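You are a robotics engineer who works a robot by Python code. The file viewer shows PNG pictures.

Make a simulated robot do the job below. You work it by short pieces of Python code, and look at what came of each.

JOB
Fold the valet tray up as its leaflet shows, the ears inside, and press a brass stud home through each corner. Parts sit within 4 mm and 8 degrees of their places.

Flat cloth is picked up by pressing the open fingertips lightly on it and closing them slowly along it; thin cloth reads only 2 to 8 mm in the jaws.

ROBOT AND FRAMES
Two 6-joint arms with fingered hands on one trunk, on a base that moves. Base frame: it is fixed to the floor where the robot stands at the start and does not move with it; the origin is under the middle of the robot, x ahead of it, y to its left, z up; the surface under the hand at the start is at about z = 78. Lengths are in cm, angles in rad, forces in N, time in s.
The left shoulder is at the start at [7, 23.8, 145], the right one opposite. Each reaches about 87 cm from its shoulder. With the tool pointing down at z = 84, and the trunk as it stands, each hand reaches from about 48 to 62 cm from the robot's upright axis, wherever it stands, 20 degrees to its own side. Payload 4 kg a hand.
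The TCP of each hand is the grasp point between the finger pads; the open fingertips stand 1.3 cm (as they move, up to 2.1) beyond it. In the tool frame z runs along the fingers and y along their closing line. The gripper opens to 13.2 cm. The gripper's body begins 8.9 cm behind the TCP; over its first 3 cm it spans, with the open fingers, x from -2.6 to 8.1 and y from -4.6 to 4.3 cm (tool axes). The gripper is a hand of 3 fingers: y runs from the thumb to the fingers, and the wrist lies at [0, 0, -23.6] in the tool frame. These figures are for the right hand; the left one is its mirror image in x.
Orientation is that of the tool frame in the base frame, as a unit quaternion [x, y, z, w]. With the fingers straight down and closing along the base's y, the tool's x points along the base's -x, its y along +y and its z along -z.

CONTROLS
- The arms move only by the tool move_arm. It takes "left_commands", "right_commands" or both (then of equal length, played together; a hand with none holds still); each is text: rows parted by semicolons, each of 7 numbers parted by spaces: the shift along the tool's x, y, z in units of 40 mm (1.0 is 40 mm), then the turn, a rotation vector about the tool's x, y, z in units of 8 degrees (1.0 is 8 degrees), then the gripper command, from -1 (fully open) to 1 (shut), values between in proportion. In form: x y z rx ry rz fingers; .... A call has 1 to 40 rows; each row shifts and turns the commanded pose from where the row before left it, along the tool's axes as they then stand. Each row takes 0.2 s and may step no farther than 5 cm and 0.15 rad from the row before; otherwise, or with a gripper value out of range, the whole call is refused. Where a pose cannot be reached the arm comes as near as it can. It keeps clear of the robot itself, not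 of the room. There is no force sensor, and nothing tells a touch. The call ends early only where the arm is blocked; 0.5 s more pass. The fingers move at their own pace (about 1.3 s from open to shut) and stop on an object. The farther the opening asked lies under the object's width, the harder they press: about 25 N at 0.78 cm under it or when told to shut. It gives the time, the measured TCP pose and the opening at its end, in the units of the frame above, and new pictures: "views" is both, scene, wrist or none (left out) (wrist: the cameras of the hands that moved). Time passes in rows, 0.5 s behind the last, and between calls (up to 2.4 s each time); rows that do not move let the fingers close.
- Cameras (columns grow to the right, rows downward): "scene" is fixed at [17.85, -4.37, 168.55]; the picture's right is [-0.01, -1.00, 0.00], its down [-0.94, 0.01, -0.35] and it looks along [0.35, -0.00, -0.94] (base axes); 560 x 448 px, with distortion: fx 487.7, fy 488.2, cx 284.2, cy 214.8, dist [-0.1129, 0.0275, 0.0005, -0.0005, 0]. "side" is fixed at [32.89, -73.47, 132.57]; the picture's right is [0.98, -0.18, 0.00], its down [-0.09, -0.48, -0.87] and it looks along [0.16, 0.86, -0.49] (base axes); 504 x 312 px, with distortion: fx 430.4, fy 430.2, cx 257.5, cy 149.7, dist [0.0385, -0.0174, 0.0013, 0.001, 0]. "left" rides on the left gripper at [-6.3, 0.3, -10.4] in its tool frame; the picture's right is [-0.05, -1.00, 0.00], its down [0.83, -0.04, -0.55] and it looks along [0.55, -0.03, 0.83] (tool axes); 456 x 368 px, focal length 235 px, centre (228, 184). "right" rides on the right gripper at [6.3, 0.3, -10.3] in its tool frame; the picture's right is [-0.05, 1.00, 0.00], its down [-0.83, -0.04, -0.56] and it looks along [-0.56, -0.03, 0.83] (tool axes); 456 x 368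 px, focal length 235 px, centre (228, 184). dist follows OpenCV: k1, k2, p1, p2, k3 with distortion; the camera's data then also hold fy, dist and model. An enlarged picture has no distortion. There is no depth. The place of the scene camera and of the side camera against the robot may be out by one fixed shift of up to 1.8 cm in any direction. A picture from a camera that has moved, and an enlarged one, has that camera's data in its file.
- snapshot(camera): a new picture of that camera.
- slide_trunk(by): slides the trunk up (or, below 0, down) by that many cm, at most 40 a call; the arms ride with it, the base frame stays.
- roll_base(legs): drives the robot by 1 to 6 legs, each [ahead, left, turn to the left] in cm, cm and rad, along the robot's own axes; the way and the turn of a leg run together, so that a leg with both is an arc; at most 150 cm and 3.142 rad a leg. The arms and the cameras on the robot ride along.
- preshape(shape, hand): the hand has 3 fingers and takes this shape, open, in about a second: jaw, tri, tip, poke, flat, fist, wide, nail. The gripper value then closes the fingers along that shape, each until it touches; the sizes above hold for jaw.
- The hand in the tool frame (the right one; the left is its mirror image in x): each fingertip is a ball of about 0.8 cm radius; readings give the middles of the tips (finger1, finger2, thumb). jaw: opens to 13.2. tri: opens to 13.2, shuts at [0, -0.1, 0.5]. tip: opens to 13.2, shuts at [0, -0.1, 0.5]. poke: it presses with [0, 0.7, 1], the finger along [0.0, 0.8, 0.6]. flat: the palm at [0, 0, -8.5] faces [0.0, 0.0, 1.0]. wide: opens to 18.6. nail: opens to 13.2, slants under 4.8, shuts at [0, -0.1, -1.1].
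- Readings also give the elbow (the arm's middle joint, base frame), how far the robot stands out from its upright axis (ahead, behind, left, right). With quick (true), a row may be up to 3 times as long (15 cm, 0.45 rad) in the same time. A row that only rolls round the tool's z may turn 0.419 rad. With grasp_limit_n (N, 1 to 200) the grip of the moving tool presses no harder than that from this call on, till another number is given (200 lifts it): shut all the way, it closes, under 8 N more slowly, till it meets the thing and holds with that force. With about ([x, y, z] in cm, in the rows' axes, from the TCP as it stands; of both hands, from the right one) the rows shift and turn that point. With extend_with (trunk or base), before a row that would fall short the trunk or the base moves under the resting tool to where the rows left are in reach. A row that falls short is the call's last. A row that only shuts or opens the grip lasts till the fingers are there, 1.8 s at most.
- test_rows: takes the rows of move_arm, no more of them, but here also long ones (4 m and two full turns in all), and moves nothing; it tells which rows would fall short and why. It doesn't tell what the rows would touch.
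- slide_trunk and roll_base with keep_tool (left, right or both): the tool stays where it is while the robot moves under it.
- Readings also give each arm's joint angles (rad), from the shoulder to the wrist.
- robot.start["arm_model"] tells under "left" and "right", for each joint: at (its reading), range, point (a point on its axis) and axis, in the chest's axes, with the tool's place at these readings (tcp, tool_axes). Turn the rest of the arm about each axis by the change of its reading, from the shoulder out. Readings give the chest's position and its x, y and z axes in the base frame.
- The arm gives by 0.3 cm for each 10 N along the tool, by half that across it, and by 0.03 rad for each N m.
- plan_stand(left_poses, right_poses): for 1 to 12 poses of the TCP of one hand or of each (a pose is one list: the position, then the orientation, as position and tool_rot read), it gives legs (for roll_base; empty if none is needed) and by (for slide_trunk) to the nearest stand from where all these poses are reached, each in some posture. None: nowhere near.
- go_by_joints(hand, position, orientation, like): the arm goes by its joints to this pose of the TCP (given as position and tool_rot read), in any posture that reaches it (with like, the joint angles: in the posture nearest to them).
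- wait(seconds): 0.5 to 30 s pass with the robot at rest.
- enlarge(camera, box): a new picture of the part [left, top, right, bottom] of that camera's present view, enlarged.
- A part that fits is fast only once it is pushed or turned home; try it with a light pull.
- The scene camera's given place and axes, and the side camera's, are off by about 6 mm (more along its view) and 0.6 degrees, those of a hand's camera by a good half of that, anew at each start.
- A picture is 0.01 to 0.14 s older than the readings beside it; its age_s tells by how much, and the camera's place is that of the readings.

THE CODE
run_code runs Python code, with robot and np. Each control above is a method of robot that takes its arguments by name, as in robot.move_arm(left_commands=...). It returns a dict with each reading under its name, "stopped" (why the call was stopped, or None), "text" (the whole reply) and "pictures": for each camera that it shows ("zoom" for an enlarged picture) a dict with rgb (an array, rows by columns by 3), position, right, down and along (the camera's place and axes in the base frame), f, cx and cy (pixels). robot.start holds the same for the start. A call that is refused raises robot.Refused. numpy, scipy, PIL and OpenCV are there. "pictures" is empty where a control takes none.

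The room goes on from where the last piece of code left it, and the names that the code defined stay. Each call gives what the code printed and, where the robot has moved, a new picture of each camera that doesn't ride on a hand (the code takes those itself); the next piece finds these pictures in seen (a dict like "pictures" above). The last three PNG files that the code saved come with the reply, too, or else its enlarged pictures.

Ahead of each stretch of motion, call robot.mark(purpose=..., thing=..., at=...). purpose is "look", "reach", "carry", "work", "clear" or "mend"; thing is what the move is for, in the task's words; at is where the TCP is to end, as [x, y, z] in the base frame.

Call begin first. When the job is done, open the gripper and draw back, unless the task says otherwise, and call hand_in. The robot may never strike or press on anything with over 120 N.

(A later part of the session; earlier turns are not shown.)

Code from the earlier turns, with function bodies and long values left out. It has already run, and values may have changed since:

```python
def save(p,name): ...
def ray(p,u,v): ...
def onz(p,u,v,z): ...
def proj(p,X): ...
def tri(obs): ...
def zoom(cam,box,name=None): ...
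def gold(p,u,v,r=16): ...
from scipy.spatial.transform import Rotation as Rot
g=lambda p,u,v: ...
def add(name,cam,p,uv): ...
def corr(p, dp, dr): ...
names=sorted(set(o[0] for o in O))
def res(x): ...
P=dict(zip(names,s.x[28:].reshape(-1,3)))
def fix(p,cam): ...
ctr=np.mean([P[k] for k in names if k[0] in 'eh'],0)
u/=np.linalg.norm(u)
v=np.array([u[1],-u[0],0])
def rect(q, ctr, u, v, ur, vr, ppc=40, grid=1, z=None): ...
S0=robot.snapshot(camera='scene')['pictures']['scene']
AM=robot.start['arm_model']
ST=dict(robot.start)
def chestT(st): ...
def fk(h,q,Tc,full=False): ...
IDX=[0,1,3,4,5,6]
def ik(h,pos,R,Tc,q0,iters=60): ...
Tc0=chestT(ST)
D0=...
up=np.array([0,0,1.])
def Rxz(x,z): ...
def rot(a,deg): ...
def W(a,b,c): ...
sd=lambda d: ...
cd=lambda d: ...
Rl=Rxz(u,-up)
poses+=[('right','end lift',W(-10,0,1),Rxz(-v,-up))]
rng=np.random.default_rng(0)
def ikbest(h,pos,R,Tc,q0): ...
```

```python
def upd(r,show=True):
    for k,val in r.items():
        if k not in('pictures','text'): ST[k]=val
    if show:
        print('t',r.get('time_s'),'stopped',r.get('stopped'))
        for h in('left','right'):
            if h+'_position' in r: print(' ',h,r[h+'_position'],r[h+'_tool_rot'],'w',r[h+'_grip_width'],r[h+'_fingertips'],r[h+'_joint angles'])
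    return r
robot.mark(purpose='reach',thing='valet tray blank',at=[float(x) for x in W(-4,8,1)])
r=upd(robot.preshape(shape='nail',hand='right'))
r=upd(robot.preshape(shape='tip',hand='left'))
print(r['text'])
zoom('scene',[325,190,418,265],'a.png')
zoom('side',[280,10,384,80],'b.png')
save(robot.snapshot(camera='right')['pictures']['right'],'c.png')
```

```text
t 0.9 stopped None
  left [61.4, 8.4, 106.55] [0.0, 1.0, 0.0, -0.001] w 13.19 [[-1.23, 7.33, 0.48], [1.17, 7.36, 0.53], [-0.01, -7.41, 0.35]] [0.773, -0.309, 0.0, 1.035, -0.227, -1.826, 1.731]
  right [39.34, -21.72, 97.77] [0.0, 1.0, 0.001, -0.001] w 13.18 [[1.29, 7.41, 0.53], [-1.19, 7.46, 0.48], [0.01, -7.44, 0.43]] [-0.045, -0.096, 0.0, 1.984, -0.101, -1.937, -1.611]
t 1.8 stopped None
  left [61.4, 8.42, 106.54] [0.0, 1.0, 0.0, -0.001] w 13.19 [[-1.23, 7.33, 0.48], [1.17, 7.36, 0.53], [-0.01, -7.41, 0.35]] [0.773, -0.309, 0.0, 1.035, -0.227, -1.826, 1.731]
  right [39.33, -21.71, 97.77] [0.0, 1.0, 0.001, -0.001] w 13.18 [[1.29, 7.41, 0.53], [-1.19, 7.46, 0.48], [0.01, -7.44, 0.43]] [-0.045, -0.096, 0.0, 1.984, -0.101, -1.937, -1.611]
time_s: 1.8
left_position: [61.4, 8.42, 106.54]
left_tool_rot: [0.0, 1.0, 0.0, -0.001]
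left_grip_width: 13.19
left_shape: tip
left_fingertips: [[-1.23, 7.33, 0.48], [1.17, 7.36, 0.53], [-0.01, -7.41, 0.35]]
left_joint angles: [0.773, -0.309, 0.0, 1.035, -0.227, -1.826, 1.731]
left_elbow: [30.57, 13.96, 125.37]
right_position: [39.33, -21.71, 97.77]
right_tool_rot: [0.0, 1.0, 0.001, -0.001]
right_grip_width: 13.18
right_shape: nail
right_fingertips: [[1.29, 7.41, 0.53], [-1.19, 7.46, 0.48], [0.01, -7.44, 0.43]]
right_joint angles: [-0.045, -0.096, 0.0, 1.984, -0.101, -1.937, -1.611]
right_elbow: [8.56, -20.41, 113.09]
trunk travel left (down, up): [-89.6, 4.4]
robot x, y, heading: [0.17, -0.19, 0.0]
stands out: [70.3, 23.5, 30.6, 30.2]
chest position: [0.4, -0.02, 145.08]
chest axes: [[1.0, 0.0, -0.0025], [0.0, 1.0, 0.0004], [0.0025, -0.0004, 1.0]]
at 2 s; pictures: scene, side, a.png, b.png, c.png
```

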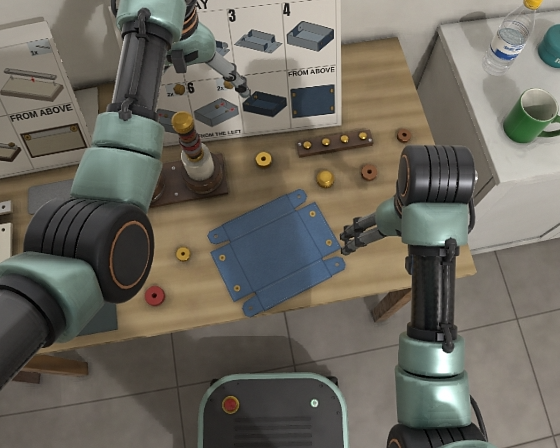

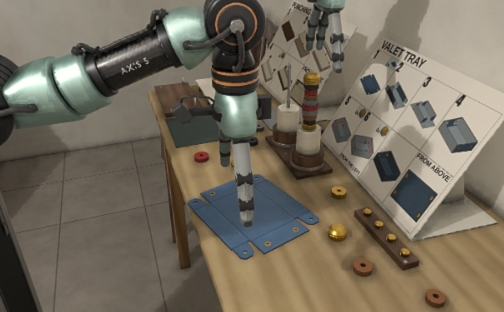

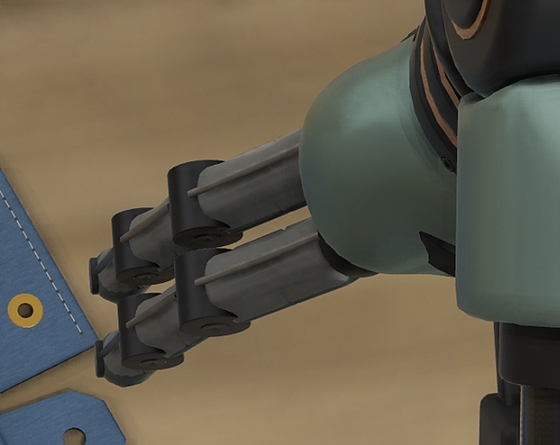

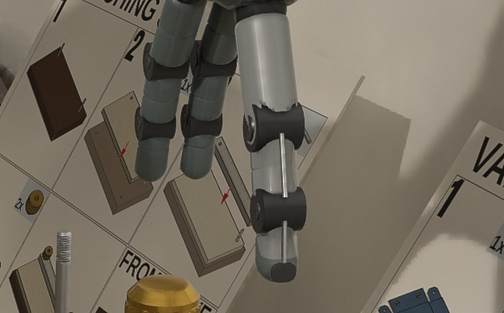

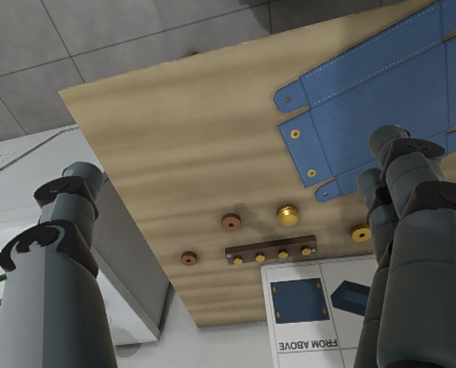

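```python
from scipy.spatial.transform import Slerp
def meas(h): return np.array(ST[h+'_position'],float), Rot.from_quat(ST[h+'_tool_rot']).as_matrix()
CMD={h:[*meas(h),13.2] for h in('left','right')}
def gv(w): return float(np.clip(1-2*w/13.2,-1,1))
def seg(a,b,n,ease=True):
    s=np.arange(1,n+1)/n
    if ease and n>2: s=0.35*s+0.65*(0.5-0.5*np.cos(np.pi*s))
    sl=Slerp([0,1],Rot.from_matrix([a[1],b[1]]))
    return [[a[0]+(b[0]-a[0])*t, sl(min(t,1)).as_matrix(), b[2]] for t in s]
def spline(a,wps,n,ease=True):
    # smooth path through waypoints (pos,R,w), n rows
    from scipy.interpolate import PchipInterpolator
    from scipy.spatial.transform import RotationSpline
    pts=[a]+list(wps)
    d=[0]
    for p,q in zip(pts[:-1],pts[1:]):
        d.append(d[-1]+max(np.linalg.norm(q[0]-p[0]),33*Rot.from_matrix(p[1].T@q[1]).magnitude(),1e-3))
    d=np.array(d)/d[-1]
    s=np.arange(1,n+1)/n
    if ease: s=0.5*s+0.5*(0.5-0.5*np.cos(np.pi*s))
    s=np.clip(s,0,1)
    Pp=PchipInterpolator(d,np.array([p[0] for p in pts]))(s)
    Rr=Slerp(d,Rot.from_matrix([p[1] for p in pts]))(s).as_matrix()
    return [[Pp[i],Rr[i],pts[min(len(pts)-1,max(1,int(np.searchsorted(d,s[i]-1e-9))))][2]] for i in range(n)]
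def rows(start,path):
    out=[];p,R=start[0],start[1]
    for q,S,w in path:
        d=R.T@(q-p); r=Rot.from_matrix(R.T@S).as_rotvec()
        assert np.linalg.norm(d)<=4.99 and np.linalg.norm(r)<=0.1495,(len(out),np.linalg.norm(d),np.linalg.norm(r))
        out.append(' '.join('%.5f'%x for x in np.r_[d/4,np.degrees(r)/8,gv(w)])); p,R=q,S
    return '; '.join(out)
def pad(L,Rr):
    n=max(len(L or []),len(Rr or []))
    return [None if not x else x+[x[-1]]*(n-len(x)) for x in(L,Rr)]
def check(h,path,dz=0,verbose=False):
    Tc=chestT(ST); Tc[2,3]+=dz; q=ST[h+'_joint angles']; worst=(0,9); mj=0
    for i,(p,R,w) in enumerate(path):
        q2,e,m=ik(h,p,R,Tc,q); mj=max(mj,np.abs(q2-q).max()); q=q2
        worst=(max(worst[0],e),min(worst[1],m))
        if verbose: print(i,p,'e %.2f m %.2f'%(e,m),q[IDX])
    print(h,'max err %.2f min margin %.2f max step %.2f'%(*worst,mj),q[IDX])
def args(L,Rr):
    L,Rr=pad(L,Rr); kw={}
    if L: kw['left_commands']=rows(CMD['left'],L)
    if Rr: kw['right_commands']=rows(CMD['right'],Rr)
    return kw
def test(L=None,R=None):
    print(robot.test_rows(**args(L,R))['text'])
def report():
    for h in('left','right'):
        p,R=meas(h); print('  %s meas-cmd'%h,p-CMD[h][0],np.degrees(Rot.from_matrix(R@CMD[h][1].T).as_rotvec()))
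LOG=[]
def go(L=None,R=None,**kw):
    r=robot.move_arm(**args(L,R),**kw)
    if L: CMD['left']=list(L[-1])
    if R: CMD['right']=list(R[-1])
    upd(r); report(); LOG.append(r['text'])
    extra=[l for l in r['text'].split('\n') if not any(l.startswith(k) for k in('left_','right_','time_s','trunk travel','robot x','stands out','chest axes'))]
    print('  ',extra)
    return r
def mark(p,t,at): robot.mark(purpose=p,thing=t,at=[round(float(x),1) for x in at])
Rl=Rxz(u,-up)
Rh=Rxz(-v,-up*cd(35)-u*sd(35))
pR=spline(CMD['right'],[[W(-5,8,7),Rl,4.5]],12)
hp=W(4,0,1.0)
pL=spline(CMD['left'],[[np.array([50,7,104.5]),Slerp([0,1],Rot.from_matrix([CMD['left'][1],Rh]))(0.35).as_matrix(),1.1],[hp-6*Rh[:,2],Rh,1.1]],12)
for dz in(0,-3,-5,-7):
    print(dz); check('right',pR,dz); check('left',pL,dz)
    for nm,p,R in [('far',W(-5,8,-0.5),Rl),('far t',W(-5,8,0),rot(u,-20)@Rl),('far t2',W(-5,3,4),rot(u,20)@Rl),('near',W(-5,-8,0),rot(u,20)@Rl),('near2',W(-5,-3,4),rot(u,-20)@Rl)]:
        Tc=chestT(ST);Tc[2,3]+=dz; print('   ',nm,ik('right',p,R,Tc,[.3,-.3,0,.8,-.3,-1.2,-.2]))
print(rot(u,20)@(-up)@v)
test(pL,pR)
```

```text
0
right max err 0.01 min margin 0.06 max step 0.16 [ 0.56 -0.35  0.67 -0.3  -1.28 -0.17]
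left max err 0.00 min margin 0.00 max step 0.17 [-0.16 -0.21  1.51  0.39 -1.13  1.83]
    far (array([ 0.8 , -0.29,  0.  ,  0.03, -0.27, -0.87, -0.05]), 3.1716556475017823, 1.1102230246251565e-16)
    far t (array([ 0.34, -0.29,  0.  ,  0.75, -0.2 , -0.78, -0.28]), 0.006886264670669689, 0.11201512402200192)
    far t2 (array([ 0.87, -0.31,  0.  ,  0.03, -0.26, -1.28, -0.02]), 3.546197461397621, 2.220446049250313e-16)
    near (array([ 0.35, -0.29,  0.  ,  0.73, -0.38, -1.46, -0.19]), 0.0014856181487152293, 0.11205147236086638)
    near2 (array([-0.12, -0.31,  0.  ,  1.47, -0.15, -1.04, -0.48]), 0.0005103880598548004, 0.0940089112008633)
-3
right max err 0.00 min margin 0.01 max step 0.16 [ 0.5  -0.37  0.86 -0.33 -1.4  -0.21]
left max err 1.32 min margin 0.00 max step 0.18 [-0.19 -0.24  1.63  0.35 -1.22  1.86]
    far (array([ 0.69, -0.31,  0.  ,  0.32, -0.28, -1.04, -0.1 ]), 0.9179819395509328, 0.08945171709174354)
    far t (array([ 0.27, -0.31,  0.  ,  0.95, -0.21, -0.91, -0.31]), 0.005146169564968145, 0.08685376228756508)
    far t2 (array([ 0.9 , -0.32,  0.  ,  0.03, -0.26, -1.32, -0.03]), 1.841863375351034, 0.0)
    near (array([ 0.27, -0.31,  0.  ,  0.94, -0.41, -1.58, -0.24]), 0.0005545732406215269, 0.08694739118633771)
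    near2 (array([-0.15, -0.34,  0.  ,  1.59, -0.17, -1.13, -0.5 ]), 0.000740002614813984, 0.05996651919028112)
-5
right max err 1.83 min margin 0.00 max step 0.16 [ 0.48 -0.39  0.95 -0.34 -1.47 -0.23]
left max err 2.25 min margin 0.00 max step 0.21 [-0.2  -0.25  1.7   0.33 -1.27  1.88]
    far (array([ 0.67, -0.32,  0.  ,  0.41, -0.28, -1.12, -0.12]), 0.0071630063807700236, 0.07666490335838105)
    far t (array([ 0.23, -0.33,  0.  ,  1.06, -0.22, -0.99, -0.33]), 0.0032975350642724566, 0.06921943771603178)
    far t2 (array([ 0.85, -0.34,  0.  ,  0.19, -0.27, -1.42, -0.06]), 0.23547427189768524, 0.06405411135787237)
    near (array([ 0.24, -0.33,  0.  ,  1.05, -0.43, -1.66, -0.27]), 0.000291820899816643, 0.06936080164074615)
    near2 (array([-0.16, -0.37,  0.  ,  1.66, -0.19, -1.19, -0.52]), 0.0021819923340395462, 0.034765163958832224)
-7
right max err 3.96 min margin 0.00 max step 0.16 [ 0.47 -0.4   1.03 -0.36 -1.54 -0.25]
left max err 3.77 min margin 0.00 max step 0.22 [-0.21 -0.27  1.77  0.31 -1.33  1.89]
    far (array([ 0.58, -0.34,  0.  ,  0.63, -0.3 , -1.25, -0.16]), 0.008494185814476373, 0.05996781055259154)
    far t (array([ 0.21, -0.35,  0.  ,  1.16, -0.23, -1.06, -0.35]), 0.0061939939053097665, 0.05077354962648284)
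    far t2 (array([ 0.72, -0.35,  0.  ,  0.49, -0.32, -1.6 , -0.12]), 0.0014582591869326052, 0.04871452652838132)
    near (array([ 0.22, -0.35,  0.  ,  1.15, -0.45, -1.72, -0.3 ]), 0.0006435278933170632, 0.05097707706547844)
    near2 (array([-0.17, -0.39,  0.  ,  1.73, -0.21, -1.24, -0.54]), 0.0052572876825706365, 0.0073364857866495825)
-0.34202014332566866
left hand would fall short: row 1, 2, 3, 4, 5, 6, 7, 8 (row 1: the arm would meet the robot's body; short by 1.3 cm and 0.035 rad; no clear posture reaches the last pose from here; it does with the base -10.0 cm ahead and 0.0 to the left; it does with the tool turned by [-0.244, -0.122, 0.0] rad about the base axes; with extend_with the robot looks for a place from which the rows are in reach)
right hand would fall short: row 3, 4, 5, 6, 7, 8, 9, 10, 11, 12 (row 3: the arm would meet the robot's body; short by 2.0 cm and 0.087 rad; no clear posture reaches the last pose from here; it does with the base 0.0 cm ahead and 10.0 to the left; with extend_with the robot looks for a place from which the rows are in reach)
left fingertips at the last pose, as now bent (base frame): [[39.6, 9.5, 80.1], [37.4, 8.5, 80.1], [43.8, -2.0, 88.7]]
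right fingertips at the last pose, as now bent (base frame): [[59.6, 0.5, 85.2], [60.7, -1.7, 85.2], [46.7, -7.1, 85.3]]
at 2 s; pictures: scene, side
```

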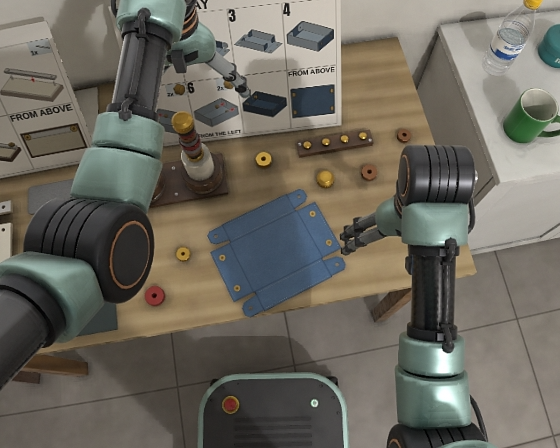

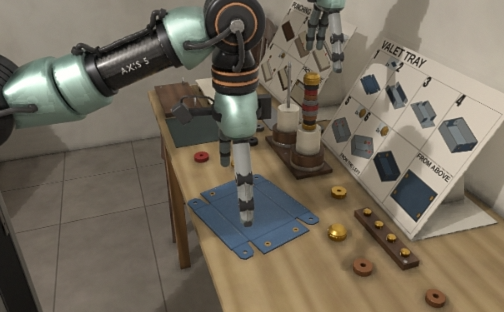

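```python
import time
def longrow(h,p,R,w=4.5):
    p0,R0=CMD[h][:2]; d=R0.T@(p-p0); r=Rot.from_matrix(R0.T@R).as_rotvec()
    return ' '.join('%.5f'%x for x in np.r_[d/4,np.degrees(r)/8,gv(w)])
Tc=chestT(ST)
out=[]
t0=time.time()
for q1 in(-0.3,0,0.2,0.4,0.6,0.8,1.0,1.2):
    lo,hi=-0.42,0.1
    for it in range(6):
        q2=(lo+hi)/2
        q=np.array([q1,q2,0,min(1.2,1.9-q1),-0.2,-1.3,-1.2]); T,pts,_=fk('right',q,Tc,True)
        r=robot.test_rows(right_commands=longrow('right',T[:3,3],T[:3,:3]))
        bad='short' in r['text'].split('\n')[0] 
        if bad: lo=q2; why=r['text'][:150]
        else: hi=q2
    print(q1,round(hi,3),pts[3],pts[5],why)
print(time.time()-t0); print(r)
```

```text
-0.3 -0.144 [  0.53 -18.89 113.97] [ 23.44 -16.74  92.18] right hand would fall short: row 1 (row 1: the arm would meet the robot's body; short by 22.7 cm and 0.297 rad; another posture of the arm reaches the
0 -0.168 [ 10.03 -18.37 113.52] [ 38.35 -15.99  99.51] right hand would fall short: row 1 (row 1: the arm would meet the robot's body; short by 10.0 cm and 0.14 rad; no clear posture reaches the last pose 
0.2 -0.16 [ 16.25 -18.37 114.75] [ 46.79 -15.99 106.64] right hand would fall short: row 1 (row 1: the arm would meet the robot's body; short by 1.6 cm and 0.035 rad; no clear posture reaches the last pose 
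0.4 -0.168 [ 22.1  -18.37 117.19] [ 53.64 -15.99 115.31] right hand would fall short: row 1 (row 1: the arm would meet the robot's body; short by 7.4 cm and 0.14 rad; another posture of the arm reaches the l
0.6 -0.184 [ 27.3  -17.86 120.81] [ 58.56 -15.25 125.27] right hand would fall short: row 1 (row 1: the arm would meet the robot's body; short by 16.4 cm and 0.297 rad; another posture of the arm reaches the
0.8 -0.192 [ 31.65 -17.35 125.39] [ 62.23 -13.97 133.  ] right hand would fall short: row 1 (row 1: the arm would meet the robot's body; short by 25.6 cm and 0.419 rad; another posture of the arm reaches the
1.0 -0.184 [ 35.16 -17.86 130.62] [ 65.67 -13.84 138.2 ] right hand would fall short: row 1 (row 1: the arm would meet the robot's body; short by 31.9 cm and 0.471 rad; another posture of the arm reaches the
1.2 -0.176 [ 37.49 -17.86 136.5 ] [ 67.9  -13.08 144.04] right hand would fall short: row 1 (row 1: the arm would meet the robot's body; short by 37.1 cm and 0.489 rad; another posture of the arm reaches the
8.645950555801392
{'stopped': None, 'text': "right hand would fall short: row 1 (row 1: the arm would meet the robot's body; short by 37.1 cm and 0.489 rad; another posture of the arm reaches the last pose; with extend_with the robot looks for a place from which the rows are in reach)\nright fingertips at the last pose, as now bent (base frame): [[82.2, -6.4, 124.5], [84.1, -6.9, 125.9], [80.2, -21.2, 123.9]]", 'right hand would fall short': "row 1 (row 1: the arm would meet the robot's body; short by 37.1 cm and 0.489 rad; another posture of the arm reaches the last pose; with extend_with the robot looks for a place from which the rows are in reach)", 'right fingertips at the last pose, as now bent (base frame)': [[82.2, -6.4, 124.5], [84.1, -6.9, 125.9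], [80.2, -21.2, 123.9]], 'pictures': {}}
at 2 s; pictures: scene, side
```

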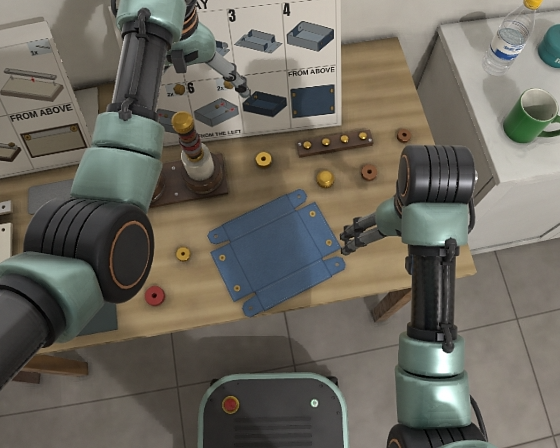

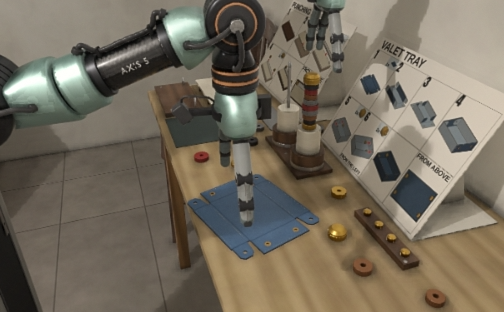

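```python
import re
def longrows(h,poses,w=4.5):
    p0,R0=CMD[h][:2]; out=[]
    for p,R in poses:
        d=R0.T@(p-p0); r=Rot.from_matrix(R0.T@R).as_rotvec()
        out.append(' '.join('%.5f'%x for x in np.r_[d/4,np.degrees(r)/8,gv(w)])); p0,R0=p,R
    return '; '.join(out)
def probe(h,qs):
    Tc=chestT(ST); Ts=[fk(h,q,Tc) for q in qs]
    r=robot.test_rows(**{h+'_commands':longrows(h,[(T[:3,3],T[:3,:3]) for T in Ts])})
    t=r['text'].split('\n')[0]; m=re.search(r'short: row (\d+)',t)
    return (int(m.group(1))-1 if m else None),t
qs0=np.array(ST['right_joint angles'])
for q1 in(-0.3,0,0.2,0.4,0.6,0.8,1.0,1.2):
  for q4 in (0.5,1.2):
    qa=np.array([q1,0.0,0,q4,-0.2,-1.3,-1.2])
    qs=[qs0+(qa-qs0)*t for t in np.linspace(0,1,9)[1:]]
    for q2 in np.arange(-0.02,-0.401,-0.02): q=qa.copy(); q[1]=q2; qs.append(q)
    k,t=probe('right',qs)
    if k is None: print(q1,q4,'free'); continue
    T,pts,_=fk('right',qs[k],Tc,True); print(q1,q4,k,'q2 %.2f'%qs[k][1],pts[3],pts[5],t[t.find('(row'):][:90])
```

```text
-0.3 0.5 14 q2 -0.14 [  0.51 -19.26 113.92] [  3.94 -15.2   82.67] (row 15: the arm would meet the robot's body; short by 1.7 cm and 0.017 rad; no clear post
-0.3 1.2 16 q2 -0.18 [  0.57 -18.   114.11] [ 23.5  -15.45  92.38] (row 17: the arm would meet the robot's body; short by 0.9 cm and 0.017 rad; no clear post
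0 0.5 16 q2 -0.18 [ 10.03 -18.   113.59] [ 22.53 -12.79  84.94] (row 17: the arm would meet the robot's body; short by 0.6 cm and 0.0 rad; no clear postur
0 1.2 16 q2 -0.18 [ 10.03 -18.   113.59] [ 38.35 -15.45  99.6 ] (row 17: the arm would meet the robot's body; short by 0.9 cm and 0.017 rad; no clear post
0.2 0.5 16 q2 -0.18 [ 16.23 -18.   114.81] [ 34.18 -12.79  89.22] (row 17: the arm would meet the robot's body; short by 1.2 cm and 0.017 rad; no clear post
0.2 1.2 16 q2 -0.18 [ 16.23 -18.   114.81] [ 46.77 -15.45 106.73] (row 17: the arm would meet the robot's body; short by 1.3 cm and 0.017 rad; no clear post
0.4 0.5 16 q2 -0.18 [ 22.07 -18.   117.25] [ 44.75 -12.79  95.73] (row 17: the arm would meet the robot's body; short by 0.7 cm and 0.0 rad; no clear postur
0.4 1.2 17 q2 -0.20 [ 22.02 -17.37 117.36] [ 53.54 -14.55 115.55] (row 18: the arm would meet the robot's body; short by 1.3 cm and 0.017 rad; no clear post
0.6 0.5 20 q2 -0.26 [ 26.99 -15.5  121.25] [ 53.21  -8.01 105.09] (row 21: the arm would meet the robot's body; short by 1.4 cm and 0.017 rad; no clear post
0.6 1.2 20 q2 -0.26 [ 26.99 -15.5  121.25] [ 58.13 -11.84 125.91] (row 21: the arm would meet the robot's body; short by 0.8 cm and 0.017 rad; the last pose
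0.8 0.5 22 q2 -0.30 [ 31.08 -14.26 125.94] [ 59.75  -5.66 115.53] (row 23: the arm would meet the robot's body; short by 0.5 cm and 0.0 rad; no clear postur
0.8 1.2 23 q2 -0.32 [ 30.94 -13.65 126.08] [ 60.36  -9.18 136.99] (row 24: the arm would meet the robot's body; short by 1.3 cm and 0.017 rad; the last pose
1.0 0.5 25 q2 -0.36 [ 33.89 -12.44 131.44] [ 63.58  -2.19 127.24] (row 26: the arm would meet the robot's body; short by 1.6 cm and 0.017 rad; the last pose
1.0 1.2 25 q2 -0.36 [ 33.89 -12.44 131.44] [ 60.39  -7.44 148.08] (row 26: the arm would meet the robot's body; short by 0.8 cm and 0.017 rad; the last pose
1.2 0.5 27 q2 -0.40 [ 35.63 -11.25 137.22] [ 65.16   0.08 139.16] (row 28: the arm would meet the robot's body; short by 1.5 cm and 0.017 rad; the last pose
1.2 1.2 27 q2 -0.40 [ 35.63 -11.25 137.22] [ 58.1   -5.72 158.88] (row 28: the arm would meet the robot's body; short by 1.0 cm and 0.017 rad; the last pose
at 2 s; pictures: scene, side
```

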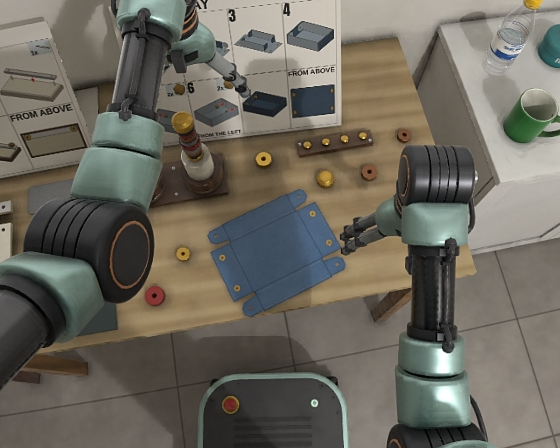

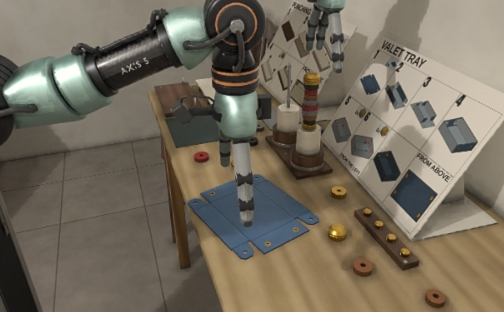

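```python
def Rax(a,t):
    K=np.array([[0,-a[2],a[1]],[a[2],0,-a[0]],[-a[1],a[0],0]]); return np.eye(3)+np.sin(t)*K+(1-np.cos(t))*K@K
def cr(a,b): return np.array([a[1]*b[2]-a[2]*b[1],a[2]*b[0]-a[0]*b[2],a[0]*b[1]-a[1]*b[0]])
def pk1(w,a,b):
    a=a-w*(w@a); b=b-w*(w@b); return np.arctan2(w@cr(a,b),a@b)
def pk2(w1,w2,a,b):
    c=w1@w2; al=(c*(w2@a)-w1@b)/(c*c-1); be=(c*(w1@b)-w2@a)/(c*c-1); n=cr(w1,w2)
    g2=(a@a-al*al-be*be-2*al*be*c)/(n@n)
    if g2<0: return []
    return [(pk1(w1,z,b),pk1(w2,a,z)) for z in(al*w1+be*w2+s*np.sqrt(g2)*n for s in(1,-1))]
KM={}
for h in AM:
    m=AM[h]; ax=[np.array(a,float)/(np.linalg.norm(a) or 1) for a in m['axis']]; pt=np.array(m['point'],float)
    A=np.array(m['tool_axes'],float).T; U_,_,Vt=np.linalg.svd(A); R0=U_@Vt
    KM[h]=dict(ax=ax,S=pt[1],E=pt[3],Wr=pt[5],R0=R0,wt=R0.T@(pt[5]-np.array(m['tcp'])),at=np.array(m['at']))
wrap=lambda x:(x+np.pi)%(2*np.pi)-np.pi
def q2lim(q1): return np.interp(q1,[-0.3,0,0.35,0.4,0.6,0.8,1.0,1.2,1.4],[-0.12,-0.16,-0.16,-0.17,-0.24,-0.285,-0.335,-0.38,-0.39])
def aik(h,p,R,Tc):
    k=KM[h]; ax=k['ax']; Rc=Tc[:3,:3].T@R; w=Tc[:3,:3].T@(p+R@k['wt']-Tc[:3,3])-k['S']
    a=k['Wr']-k['E']; b=k['S']-k['E']; n=ax[3]
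    ap=a-n*(n@a); bp=b-n*(n@b); d2=w@w-(n@(a-b))**2
    c=(ap@ap+bp@bp-d2)/(2*np.linalg.norm(ap)*np.linalg.norm(bp))
    if abs(c)>1: return [],-(abs(c)-1)*5-0.3
    t0=pk1(n,a,b); out=[]
    t4=min([wrap(t0+s*np.arccos(c)) for s in(1,-1)],key=lambda t:abs(k['at'][3]+t-1.3))
    R4=Rax(n,t4); ws=R4@a-b
    for t1,t2 in pk2(ax[0],ax[1],ws,w):
        q1,q2=wrap(k['at'][0]+t1),wrap(k['at'][1]+t2)
        if abs(q2)>1.5: continue
        Rw=(Rax(ax[0],t1)@Rax(ax[1],t2)@R4).T@Rc@k['R0'].T
        for t5,t6 in pk2(ax[4],ax[5],ax[6],Rw@ax[6]):
            R7=(Rax(ax[4],t5)@Rax(ax[5],t6)).T@Rw; e=cr(ax[6],ax[5]); t7=pk1(ax[6],e,R7@e)
            out.append(wrap(k['at']+np.array([t1,t2,0,t4,t5,t6,t7])))
    return out,-1
def marg(q): return min(4*(q[1]-q2lim(q[0])),q[3]-0.2,2.45-q[3],1.98-abs(q[5]),abs(q[5])-0.15,2.95-abs(q[6]),2.8-abs(q[4]),q[0]+1.0)
def best(h,p,R,Tc,flip=False):
    qs,m=aik(h,p,R,Tc)
    if not flip: qs=[q for q in qs if q[5]<0]
    if not qs: return None,m
    q=max(qs,key=marg); return q,marg(q)
def stand(bx,by,hd,z):
    T=np.eye(4); T[:3,:3]=rot(up,hd); T[:3,3]=np.array([bx,by,z])+T[:3,:3]@[0.35,0.1,0]; return T
print(best('right',*meas('right'),chestT(ST)),best('left',*meas('left'),chestT(ST)))
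from scipy.optimize import minimize
def optstand(poses,x0=(-12,-5,15,130),fixhd=None,show=True,flip=False,reg=0.0):
    def full(x): return x if fixhd is None else np.array([x[0],x[1],fixhd,x[3]])
    def f(x):
        x=full(x); Tc=stand(*x); ms=np.array([best(h,p,R,Tc,flip)[1] for h,nm,p,R in poses])
        return np.log(np.exp(-25*ms).sum())/25+max(0,x[3]-149)*0.1+reg*np.linalg.norm(x-np.array(x0))
    r=minimize(f,np.array(x0,float),method='Nelder-Mead',options=dict(initial_simplex=np.array([x0]+[np.array(x0)+6*e for e in np.eye(4)],float),xatol=0.2,fatol=0.002,maxfev=500))
    x=full(r.x); print('stand',x,'score %.2f'%-r.fun)
    if show: showstand(poses,stand(*x),flip)
    return x
def showstand(poses,Tc,flip=False):
    for h,nm,p,R in poses:
        q,m=best(h,p,R,Tc,flip); print('   %-5s %-16s %.2f'%(h,nm,m),None if q is None else q[IDX])
Rh=Rxz(-v,-up*cd(40)-u*sd(40))
PA=[('right','far',W(-5,8,0),Rl),('right','far hov',W(-5,8,6),Rl),('right','far t',W(-5,8,0),rot(u,15)@Rl),('right','far end',W(-5,3,3),Rl),
    ('right','near',W(-5,-8,0),Rl),('right','near t',W(-5,-8,0),rot(u,-15)@Rl),('right','near end',W(-5,-3,3),Rl),
    ('left','hold',W(4,0,1),Rh),('left','hold hov',W(4,0,1)-6*Rh[:,2],Rh)]
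optstand(PA); optstand(PA,fixhd=0); optstand(PA,fixhd=25.8)
```

```text
(array([-0.04, -0.09,  0.  ,  1.97, -0.09, -1.93, -1.61]), np.float64(0.04783584573652422)) (array([ 0.78, -0.3 ,  0.  ,  1.02, -0.22, -1.81,  1.73]), np.float64(-0.09809530591594395))
stand [ -5.79 -24.23  41.69 130.55] score -0.37
   right far              0.40 [ 0.55  0.01  1.03  0.01 -1.58  0.27]
   right far hov          0.21 [ 0.55  0.01  1.22  0.01 -1.77  0.27]
   right far t            0.05 [ 0.97  0.04  0.25  0.08 -1.48  0.23]
   right far end          0.21 [ 0.37 -0.02  1.4  -0.02 -1.77  0.28]
   right near             0.14 [ 0.03 -0.13  1.74 -0.13 -1.77  0.26]
   right near t           -0.32 [-0.16 -0.22  1.9  -0.27 -1.48  0.2 ]
   right near end         0.14 [ 0.19 -0.07  1.64 -0.07 -1.84  0.27]
   left  hold             -0.25 [ 0.87 -0.37  0.21  0.51 -1.17  1.36]
   left  hold hov         -0.35 [ 0.66 -0.34  0.76  0.43 -1.51  1.48]
stand [ 11.57   4.29   0.   149.  ] score -0.76
   right far              -0.49 [ 0.21 -0.28  0.85 -0.31 -1.08 -0.24]
   right far hov          -0.72 [ 0.09 -0.34  1.2  -0.35 -1.31 -0.32]
   right far t            -0.68 None
   right far end          -0.59 [-0.04 -0.3   1.25 -0.32 -1.23 -0.35]
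   right near             -0.39 [-0.31 -0.22  1.44 -0.23 -1.13 -0.42]
   right near t           -0.16 [-0.45 -0.16  1.52 -0.01 -0.84 -0.53]
   right near end         -0.59 [-0.22 -0.28  1.45 -0.29 -1.24 -0.41]
   left  hold             -0.73 [-0.29 -0.3   1.2   0.56 -0.73  1.5 ]
   left  hold hov         -0.65 [-0.45 -0.28  1.52  0.53 -0.9   1.56]
stand [  7.62  -8.54  25.8  148.98] score -0.51
   right far              0.06 [ 0.2  -0.15  0.91 -0.16 -1.12  0.1 ]
   right far hov          -0.06 [ 0.1  -0.17  1.24 -0.18 -1.35  0.06]
   right far t            -0.43 None
   right far end          -0.09 [-0.03 -0.18  1.29 -0.19 -1.27  0.05]
   right near             -0.33 [-0.32 -0.2   1.45 -0.21 -1.13  0.03]
   right near t           -0.38 [-0.47 -0.21  1.52 -0.23 -0.79  0.02]
   right near end         -0.30 [-0.21 -0.21  1.47 -0.21 -1.26  0.02]
   left  hold             -0.49 [ 0.08 -0.28  0.83  0.52 -0.96  1.28]
   left  hold hov         -0.41 [-0.06 -0.25  1.2   0.48 -1.19  1.36]
at 2 s; pictures: none, as the robot has not moved
```

```python
Rer=Rxz(u,u*sd(35)-up*cd(35)); Rel=Rxz(u,-u*sd(45)-up*cd(45))
PA=[('right','far',W(-4,6.9,-0.3),Rl),('right','far hov',W(-4,6.9,6),Rl),('right','far over',W(-4,4.8,1),rot(u,-30)@Rl),
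    ('right','near',W(-4,-6.9,-0.3),Rl),('right','near hov',W(-4,-6.9,7),Rl),('right','near over',W(-4,-4.8,1),rot(u,30)@Rl),
    ('right','ears',W(-9.5,0,2.5),Rer),('left','ears',W(8,0,2.5),Rel),('left','ears hov',W(11,0,7),Rel),
    ('right','end',W(-8.9,0,-0.3),Rxz(v,-up)),('right','end hov',W(-8.9,0,7),Rxz(v,-up)),
    ('left','end scoop',W(12,0,1),Rxz(v,-u*sd(50)-up*cd(50))),('left','end up',W(8,0,3),Rxz(v,-u*sd(50)-up*cd(50))),
    ('right','hold',W(2,0,1),Rxz(u,u*sd(35)-up*cd(35)))]
optstand(PA,x0=(-5,-10,15,135)); optstand(PA,x0=(-5,5,0,135),fixhd=0); optstand(PA,x0=(-5,-18,25,135),fixhd=25.8)
```

```text
stand [-10.23 -17.03  30.89 133.68] score -0.05
   right far              0.43 [ 0.72 -0.05  0.63 -0.04 -1.35  0.13]
   right far hov          0.38 [ 0.65 -0.06  0.94 -0.05 -1.6   0.12]
   right far over         0.19 [ 0.16 -0.11  1.42 -0.17 -1.06  0.12]
   right near             0.17 [ 0.16 -0.12  1.48 -0.12 -1.64  0.1 ]
   right near hov         0.07 [ 0.18 -0.14  1.68 -0.14 -1.86  0.07]
   right near over        0.23 [ 0.79 -0.05  0.44  0.03 -1.75  0.13]
   right ears             0.46 [ 0.39  0.31  1.06  0.9  -1.52 -0.11]
   left  ears             -0.01 [ 0.65 -0.25  0.57  0.62 -1.24 -0.15]
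   left  ears hov         -0.02 [ 0.54 -0.23  0.9   0.6  -1.46 -0.04]
   right end              0.41 [ 0.38  0.02  1.19  0.02 -1.57  1.65]
   right end hov          0.18 [ 0.38  0.03  1.41  0.03 -1.8   1.66]
   left  end scoop        0.06 [ 0.77 -0.15  0.26  0.84 -1.18 -1.95]
   left  end up           0.12 [ 0.67 -0.23  0.5   0.74 -1.24 -1.79]
   right hold             0.53 [ 0.39  0.07  1.07  0.68 -1.45 -0.02]
stand [ -2.     5.53   0.   140.85] score -0.47
   right far              -0.01 [ 0.6  -0.24  0.54 -0.22 -1.17 -0.22]
   right far hov          -0.35 [ 0.47 -0.28  0.96 -0.25 -1.45 -0.29]
   right far over         -0.16 [ 0.05 -0.2   1.3   0.05 -0.88 -0.51]
   right near             -0.21 [ 0.03 -0.21  1.38 -0.21 -1.42 -0.41]
   right near hov         -0.42 [ 0.   -0.27  1.64 -0.27 -1.64 -0.47]
   right near over        -0.39 None
   right ears             -0.32 None
   left  ears             -0.43 [-0.13 -0.25  1.4   0.56 -1.02  0.14]
   left  ears hov         -0.38 [-0.21 -0.23  1.64  0.55 -1.16  0.21]
   right end              0.08 [ 0.33 -0.14  1.01 -0.14 -1.35  1.2 ]
   right end hov          -0.04 [ 0.27 -0.17  1.32 -0.16 -1.6   1.16]
   left  end scoop        0.05 [-0.16 -0.13  1.36  0.83 -0.97 -1.57]
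   left  end up           -0.30 [-0.13 -0.22  1.38  0.71 -0.99 -1.51]
   right hold             0.37 [ 0.42 -0.09  0.77  0.48 -1.48 -0.52]
stand [ -9.97 -14.04  25.8  134.14] score -0.17
   right far              0.36 [ 0.75 -0.1   0.56 -0.08 -1.31  0.09]
   right far hov          0.40 [ 0.67 -0.11  0.91 -0.09 -1.58  0.07]
   right far over         0.04 [ 0.16 -0.15  1.39 -0.16 -1.04  0.03]
   right near             0.01 [ 0.16 -0.16  1.45 -0.16 -1.62  0.02]
   right near hov         -0.12 [ 0.18 -0.19  1.66 -0.19 -1.84 -0.02]
   right near over        -0.01 [ 0.91 -0.1   0.19 -0.01 -1.62  0.09]
   right ears             0.44 [ 0.45  0.25  0.98  0.83 -1.54 -0.19]
   left  ears             -0.14 [ 0.48 -0.23  0.84  0.6  -1.3  -0.06]
   left  ears hov         -0.10 [ 0.41 -0.2   1.1   0.6  -1.48  0.03]
   right end              0.44 [ 0.4  -0.03  1.14 -0.02 -1.54  1.58]
   right end hov          0.21 [ 0.39 -0.03  1.38 -0.03 -1.77  1.58]
   left  end scoop        0.31 [ 0.5  -0.13  0.74  0.8  -1.29 -1.76]
   left  end up           -0.01 [ 0.49 -0.2   0.81  0.72 -1.29 -1.68]
   right hold             0.51 [ 0.42  0.03  1.02  0.64 -1.47 -0.09]
at 2 s; pictures: none, as the robot has not moved
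```

```python
def sync(hs=('left','right')):
    for h in hs: CMD[h][0],CMD[h][1]=meas(h)
def leg_to(bx,by,hd):
    x,y,t=ST['robot x, y, heading']; th=np.radians(hd)-t
    d=np.array([[np.cos(t),np.sin(t)],[-np.sin(t),np.cos(t)]])@np.array([bx-x,by-y])
    if abs(th)>1e-4: d=np.linalg.solve(np.array([[np.sin(th),-(1-np.cos(th))],[1-np.cos(th),np.sin(th)]])/th,d)
    return [float(d[0]),float(d[1]),float(th)]
Rer=Rxz(u,u*sd(50)-up*cd(50)); Rel=Rxz(u,-u*sd(55)-up*cd(55))
PA[6]=('right','ears',W(-9.5,0,2.5),Rer); PA[7]=('left','ears',W(8,0,2.5),Rel); PA[8]=('left','ears hov',W(12,0,6),Rel)
showstand(PA,stand(-10,-16.5,29,134))
mark('reach','valet tray blank',W(-4,6.9,6))
r=upd(robot.roll_base(legs=[leg_to(-10,-16.5,29)])); print(r['text'])
if not r['stopped']:
    r=upd(robot.slide_trunk(by=-11)); print(r['text'])
sync()
```

```text
right far              0.37 [ 0.75 -0.08  0.57 -0.06 -1.32  0.13]
   right far hov          0.40 [ 0.67 -0.09  0.91 -0.07 -1.58  0.11]
   right far over         0.08 [ 0.17 -0.14  1.39 -0.18 -1.04  0.09]
   right near             0.05 [ 0.17 -0.15  1.45 -0.14 -1.62  0.07]
   right near hov         -0.07 [ 0.18 -0.18  1.66 -0.18 -1.84  0.04]
   right near over        0.07 [ 0.87 -0.08  0.27  0.02 -1.67  0.13]
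   right ears             0.47 [ 0.52  0.32  0.69  1.14 -1.51 -0.38]
   left  ears             0.21 [ 0.68 -0.18  0.41  0.89 -1.22 -0.33]
   left  ears hov         0.38 [ 0.54 -0.12  0.8   0.87 -1.41 -0.17]
   right end              0.43 [ 0.39 -0.01  1.16 -0.01 -1.55  1.63]
   right end hov          0.20 [ 0.39 -0.01  1.39 -0.01 -1.78  1.63]
   left  end scoop        0.30 [ 0.64 -0.13  0.5   0.82 -1.25 -1.86]
   left  end up           0.13 [ 0.6  -0.21  0.63  0.74 -1.27 -1.75]
   right hold             0.53 [ 0.41  0.04  1.04  0.66 -1.45 -0.04]
t 4.3 stopped None
  left [39.56, 21.18, 106.61] [-0.251, 0.968, 0.001, -0.001] w 13.19 [[-1.23, 7.33, 0.48], [1.17, 7.36, 0.53], [-0.01, -7.41, 0.35]] [0.775, -0.309, 0.0, 1.033, -0.227, -1.826, 1.731]
  right [34.7, -15.97, 97.73] [-0.251, 0.968, 0.001, -0.001] w 13.18 [[1.29, 7.41, 0.53], [-1.19, 7.46, 0.48], [0.01, -7.44, 0.43]] [-0.044, -0.096, 0.0, 1.983, -0.101, -1.937, -1.611]
time_s: 4.3
left_position: [39.56, 21.18, 106.61]
left_tool_rot: [-0.251, 0.968, 0.001, -0.001]
left_grip_width: 13.19
left_shape: tip
left_fingertips: [[-1.23, 7.33, 0.48], [1.17, 7.36, 0.53], [-0.01, -7.41, 0.35]]
left_joint angles: [0.775, -0.309, 0.0, 1.033, -0.227, -1.826, 1.731]
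left_elbow: [9.56, 11.18, 125.14]
right_position: [34.7, -15.97, 97.73]
right_tool_rot: [-0.251, 0.968, 0.001, -0.001]
right_grip_width: 13.18
right_shape: nail
right_fingertips: [[1.29, 7.41, 0.53], [-1.19, 7.46, 0.48], [0.01, -7.44, 0.43]]
right_joint angles: [-0.044, -0.096, 0.0, 1.983, -0.101, -1.937, -1.611]
right_elbow: [7.47, -29.91, 113.23]
trunk travel left (down, up): [-89.6, 4.4]
robot x, y, heading: [-9.87, -15.99, 0.509]
stands out: [70.3, 27.1, 30.6, 30.3]
chest position: [-9.89, -16.02, 145.07]
chest axes: [[0.8739, 0.4861, -0.0024], [-0.4861, 0.8739, 0.0005], [0.0024, 0.0007, 1.0]]
t 6.2 stopped None
  left [39.64, 21.02, 95.78] [-0.251, 0.968, 0.0, -0.001] w 13.19 [[-1.23, 7.33, 0.48], [1.17, 7.36, 0.53], [-0.01, -7.41, 0.35]] [0.775, -0.309, 0.0, 1.037, -0.227, -1.829, 1.731]
  right [34.83, -15.92, 86.69] [-0.251, 0.968, 0.0, -0.001] w 13.18 [[1.29, 7.41, 0.53], [-1.19, 7.46, 0.48], [0.01, -7.44, 0.43]] [-0.044, -0.096, 0.0, 1.984, -0.103, -1.937, -1.613]
time_s: 6.2
left_position: [39.64, 21.02, 95.78]
left_tool_rot: [-0.251, 0.968, 0.0, -0.001]
left_grip_width: 13.19
left_shape: tip
left_fingertips: [[-1.23, 7.33, 0.48], [1.17, 7.36, 0.53], [-0.01, -7.41, 0.35]]
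left_joint angles: [0.775, -0.309, 0.0, 1.037, -0.227, -1.829, 1.731]
left_elbow: [9.61, 11.11, 114.59]
right_position: [34.83, -15.92, 86.69]
right_tool_rot: [-0.251, 0.968, 0.0, -0.001]
right_grip_width: 13.18
right_shape: nail
right_fingertips: [[1.29, 7.41, 0.53], [-1.19, 7.46, 0.48], [0.01, -7.44, 0.43]]
right_joint angles: [-0.044, -0.096, 0.0, 1.984, -0.103, -1.937, -1.613]
right_elbow: [7.72, -29.95, 102.22]
trunk travel left (down, up): [-78.6, 15.4]
robot x, y, heading: [-9.87, -15.99, 0.509]
stands out: [70.2, 27.1, 30.6, 30.2]
chest position: [-9.79, -15.99, 133.91]
chest axes: [[0.8739, 0.4861, -0.0024], [-0.4861, 0.8739, 0.0004], [0.0023, 0.0008, 1.0]]
at 6 s; pictures: scene, side
```

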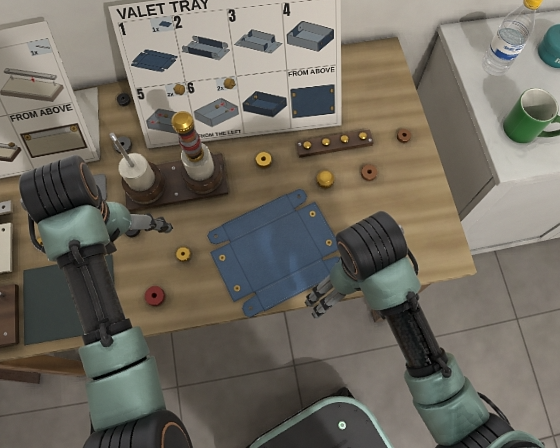

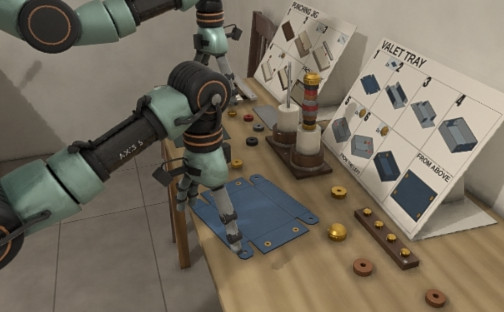

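```python
zoom('scene',[110,0,240,100],'a.png')
Zr2=zoom('right',[150,150,456,368],'b.png')
Zl2=robot.snapshot(camera='left')['pictures']['left']; save(Zl2,'c.png')
Zr2full=robot.snapshot(camera='right')['pictures']['right']
```

```text
at 6 s; pictures: a.png, b.png, c.png
```

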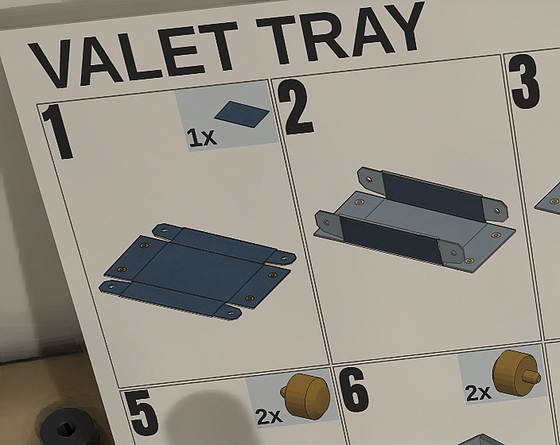

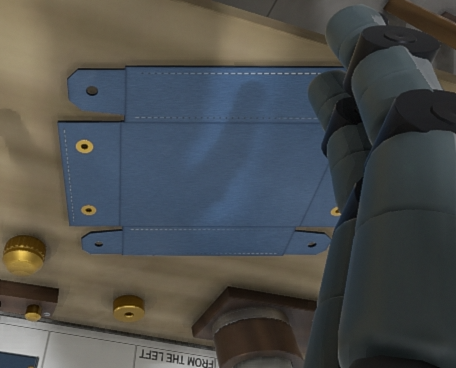

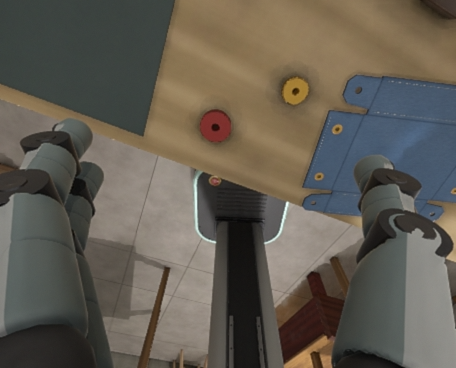

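```python
Zl2z=zoom('left',[270,60,456,225])
def check(h,path,verbose=False):
    Tc=chestT(ST); q=np.array(ST[h+'_joint angles']); worst=9; mj=0
    for i,(p,R,w) in enumerate(path):
        qs,m=aik(h,p,R,Tc)
        if not qs: print(h,'row',i,'out of reach'); return
        q2=min(qs,key=lambda a:np.abs(wrap(a-q)).sum()); q2=q+wrap(q2-q); mj=max(mj,np.abs(q2-q).max()); q=q2; worst=min(worst,marg(q))
        if verbose: print(i,p,'m %.2f'%marg(q),q[IDX])
    print(h,'min margin %.2f max step %.2f'%(worst,mj),q[IDX])
pR=spline(CMD['right'],[[W(-4,6.9,4),Rl,4.6]],15)
check('right',pR); test(None,pR)
t=robot.test_rows(**args(None,pR))['text']
if 'short' not in t:
    mark('reach','far long wall of the valet tray',pR[-1][0])
    r=go(None,pR,views='wrist'); save(r['pictures']['right'],'a.png'); Zr3=r['pictures']['right']
    zoom('side',[240,160,340,235],'b.png')
```

```text
right min margin 0.05 max step 0.15 [ 0.67 -0.08  0.84 -0.06 -1.52  0.11]
every row is in reach
right fingertips at the last pose, as now bent (base frame): [[58.2, 0.8, 82.3], [59.2, -1.3, 82.3], [45.3, -6.7, 82.4]]
t 10.3 stopped None
  left [39.63, 21.07, 95.64] [-0.251, 0.968, 0.0, -0.001] w 13.19 [[-1.23, 7.33, 0.48], [1.17, 7.36, 0.53], [-0.01, -7.41, 0.35]] [0.77, -0.311, 0.0, 1.044, -0.229, -1.831, 1.73]
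  right [52.18, -3.33, 82.88] [0.53, 0.848, -0.001, 0.0] w 4.38 [[1.23, 3.06, -1.14], [-1.21, 3.1, -1.05], [0.06, -3.24, -1.19]] [0.653, -0.087, 0.0, 0.892, -0.072, -1.545, 0.108]
  left meas-cmd [-0.01  0.05 -0.14] [0. 0. 0.]
  right meas-cmd [0.02 0.14 0.24] [-0.1   0.06  0.22]
   ["right joints allow a turn about the tool's z of: [2.793, -2.967]", 'chest position: [-9.65, -15.92, 134.05]']
at 10 s; pictures: scene, side, a.png, b.png
```

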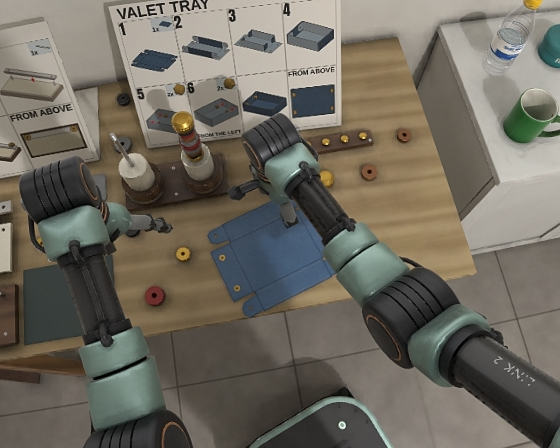

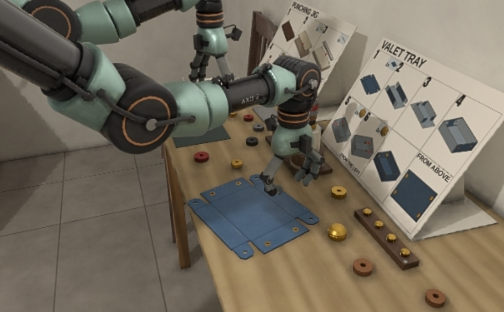

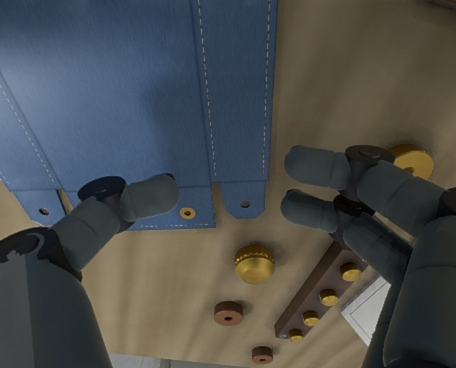

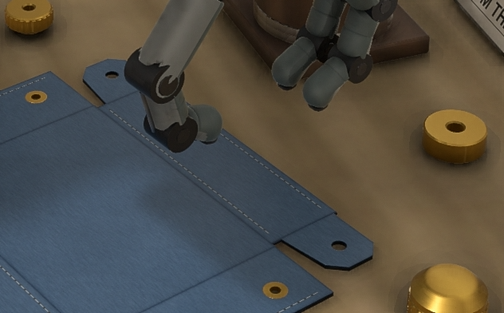

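```python
A1=zoom('right',[60,125,210,245],'a.png')
A2=zoom('right',[260,125,410,245],'b.png')
A3=zoom('side',[255,160,339,212],'c.png')
A4=zoom('right',[20,170,280,240])
A5=zoom('right',[200,230,380,368])
```

```text
at 10 s; pictures: a.png, b.png, c.png
```

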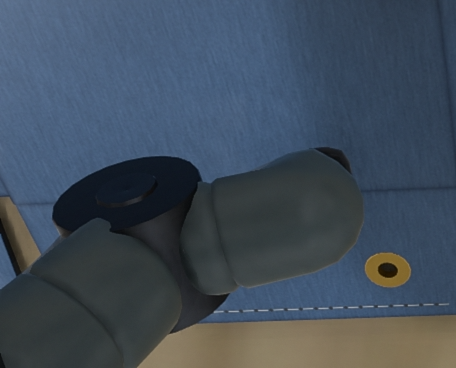

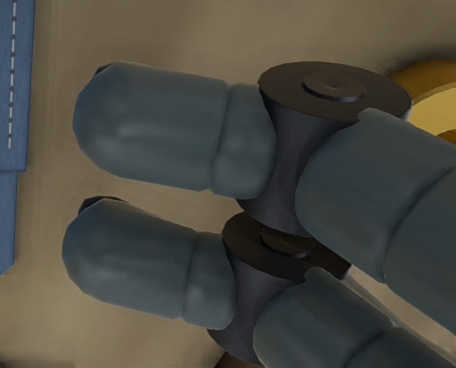

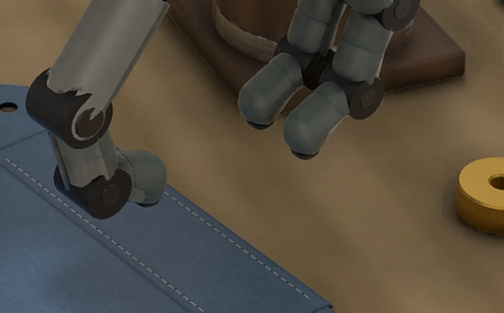

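```python
save(A4,'a.png'); save(A5,'b.png'); save(Zl2z,'c.png')
for nm,p,c in(('A4',A4,'right'),('A5',A5,'right'),('Zl2z',Zl2z,'left'),('Zr2',Zr2,'right')):
    print(nm,{k:tuple(np.round(proj(fix(p,c),P[k])[0],1).tolist()) for k in names})
```

```text
A4 {'S1': (585.8, 304.9), 'S2': (546.7, 349.9), 'S3': (514.3, 386.7), 'S4': (487.0, 418.5), 'W': (367.9, 382.0), 'eLF': (146.2, -630.5), 'eLN': (-203.9, -594.5), 'eRF': (297.9, 195.4), 'eRN': (150.7, 201.0), 'hLF': (396.7, -585.8), 'hLN': (-395.7, -515.8), 'hRF': (399.6, 179.4), 'hRN': (46.0, 193.0), 'scL': (610.8, 276.4), 'scR': (463.4, 412.3)}
A5 {'S1': (390.1, 129.7), 'S2': (333.6, 194.7), 'S3': (286.8, 247.8), 'S4': (247.3, 293.7), 'W': (75.4, 241.0), 'eLF': (-244.8, -1221.2), 'eLN': (-750.4, -1169.3), 'eRF': (-25.8, -28.4), 'eRN': (-238.3, -20.4), 'hLF': (117.0, -1156.8), 'hLN': (-1027.5, -1055.7), 'hRF': (121.2, -51.7), 'hRN': (-389.6, -32.0), 'scL': (426.2, 88.4), 'scR': (213.4, 284.8)}
Zl2z {'S1': (972.1, -77.8), 'S2': (1021.6, -32.6), 'S3': (1066.6, 9.6), 'S4': (1109.8, 49.6), 'W': (842.9, 187.5), 'eLF': (196.7, 155.3), 'eLN': (155.4, 260.4), 'eRF': (538.8, 193.7), 'eRN': (460.0, 291.2), 'hLF': (245.4, 67.8), 'hLN': (141.8, 319.4), 'hRF': (592.2, 110.5), 'hRN': (406.6, 344.4), 'scL': (954.3, -119.2), 'scR': (1061.7, 76.5)}
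Zr2 {'S1': (32.8, 314.3), 'S2': (-9.0, 308.6), 'S3': (-52.4, 302.5), 'S4': (-97.9, 296.8), 'W': (-89.3, 236.7), 'eLF': (335.6, 207.7), 'eLN': (369.3, 144.6), 'eRF': (88.2, 207.3), 'eRN': (84.0, 143.9), 'hLF': (309.4, 241.9), 'hLN': (388.7, 89.9), 'hRF': (98.4, 241.5), 'hRN': (91.5, 88.9), 'scL': (46.9, 312.3), 'scR': (-109.9, 280.0)}
at 10 s; pictures: a.png, b.png, c.png
```

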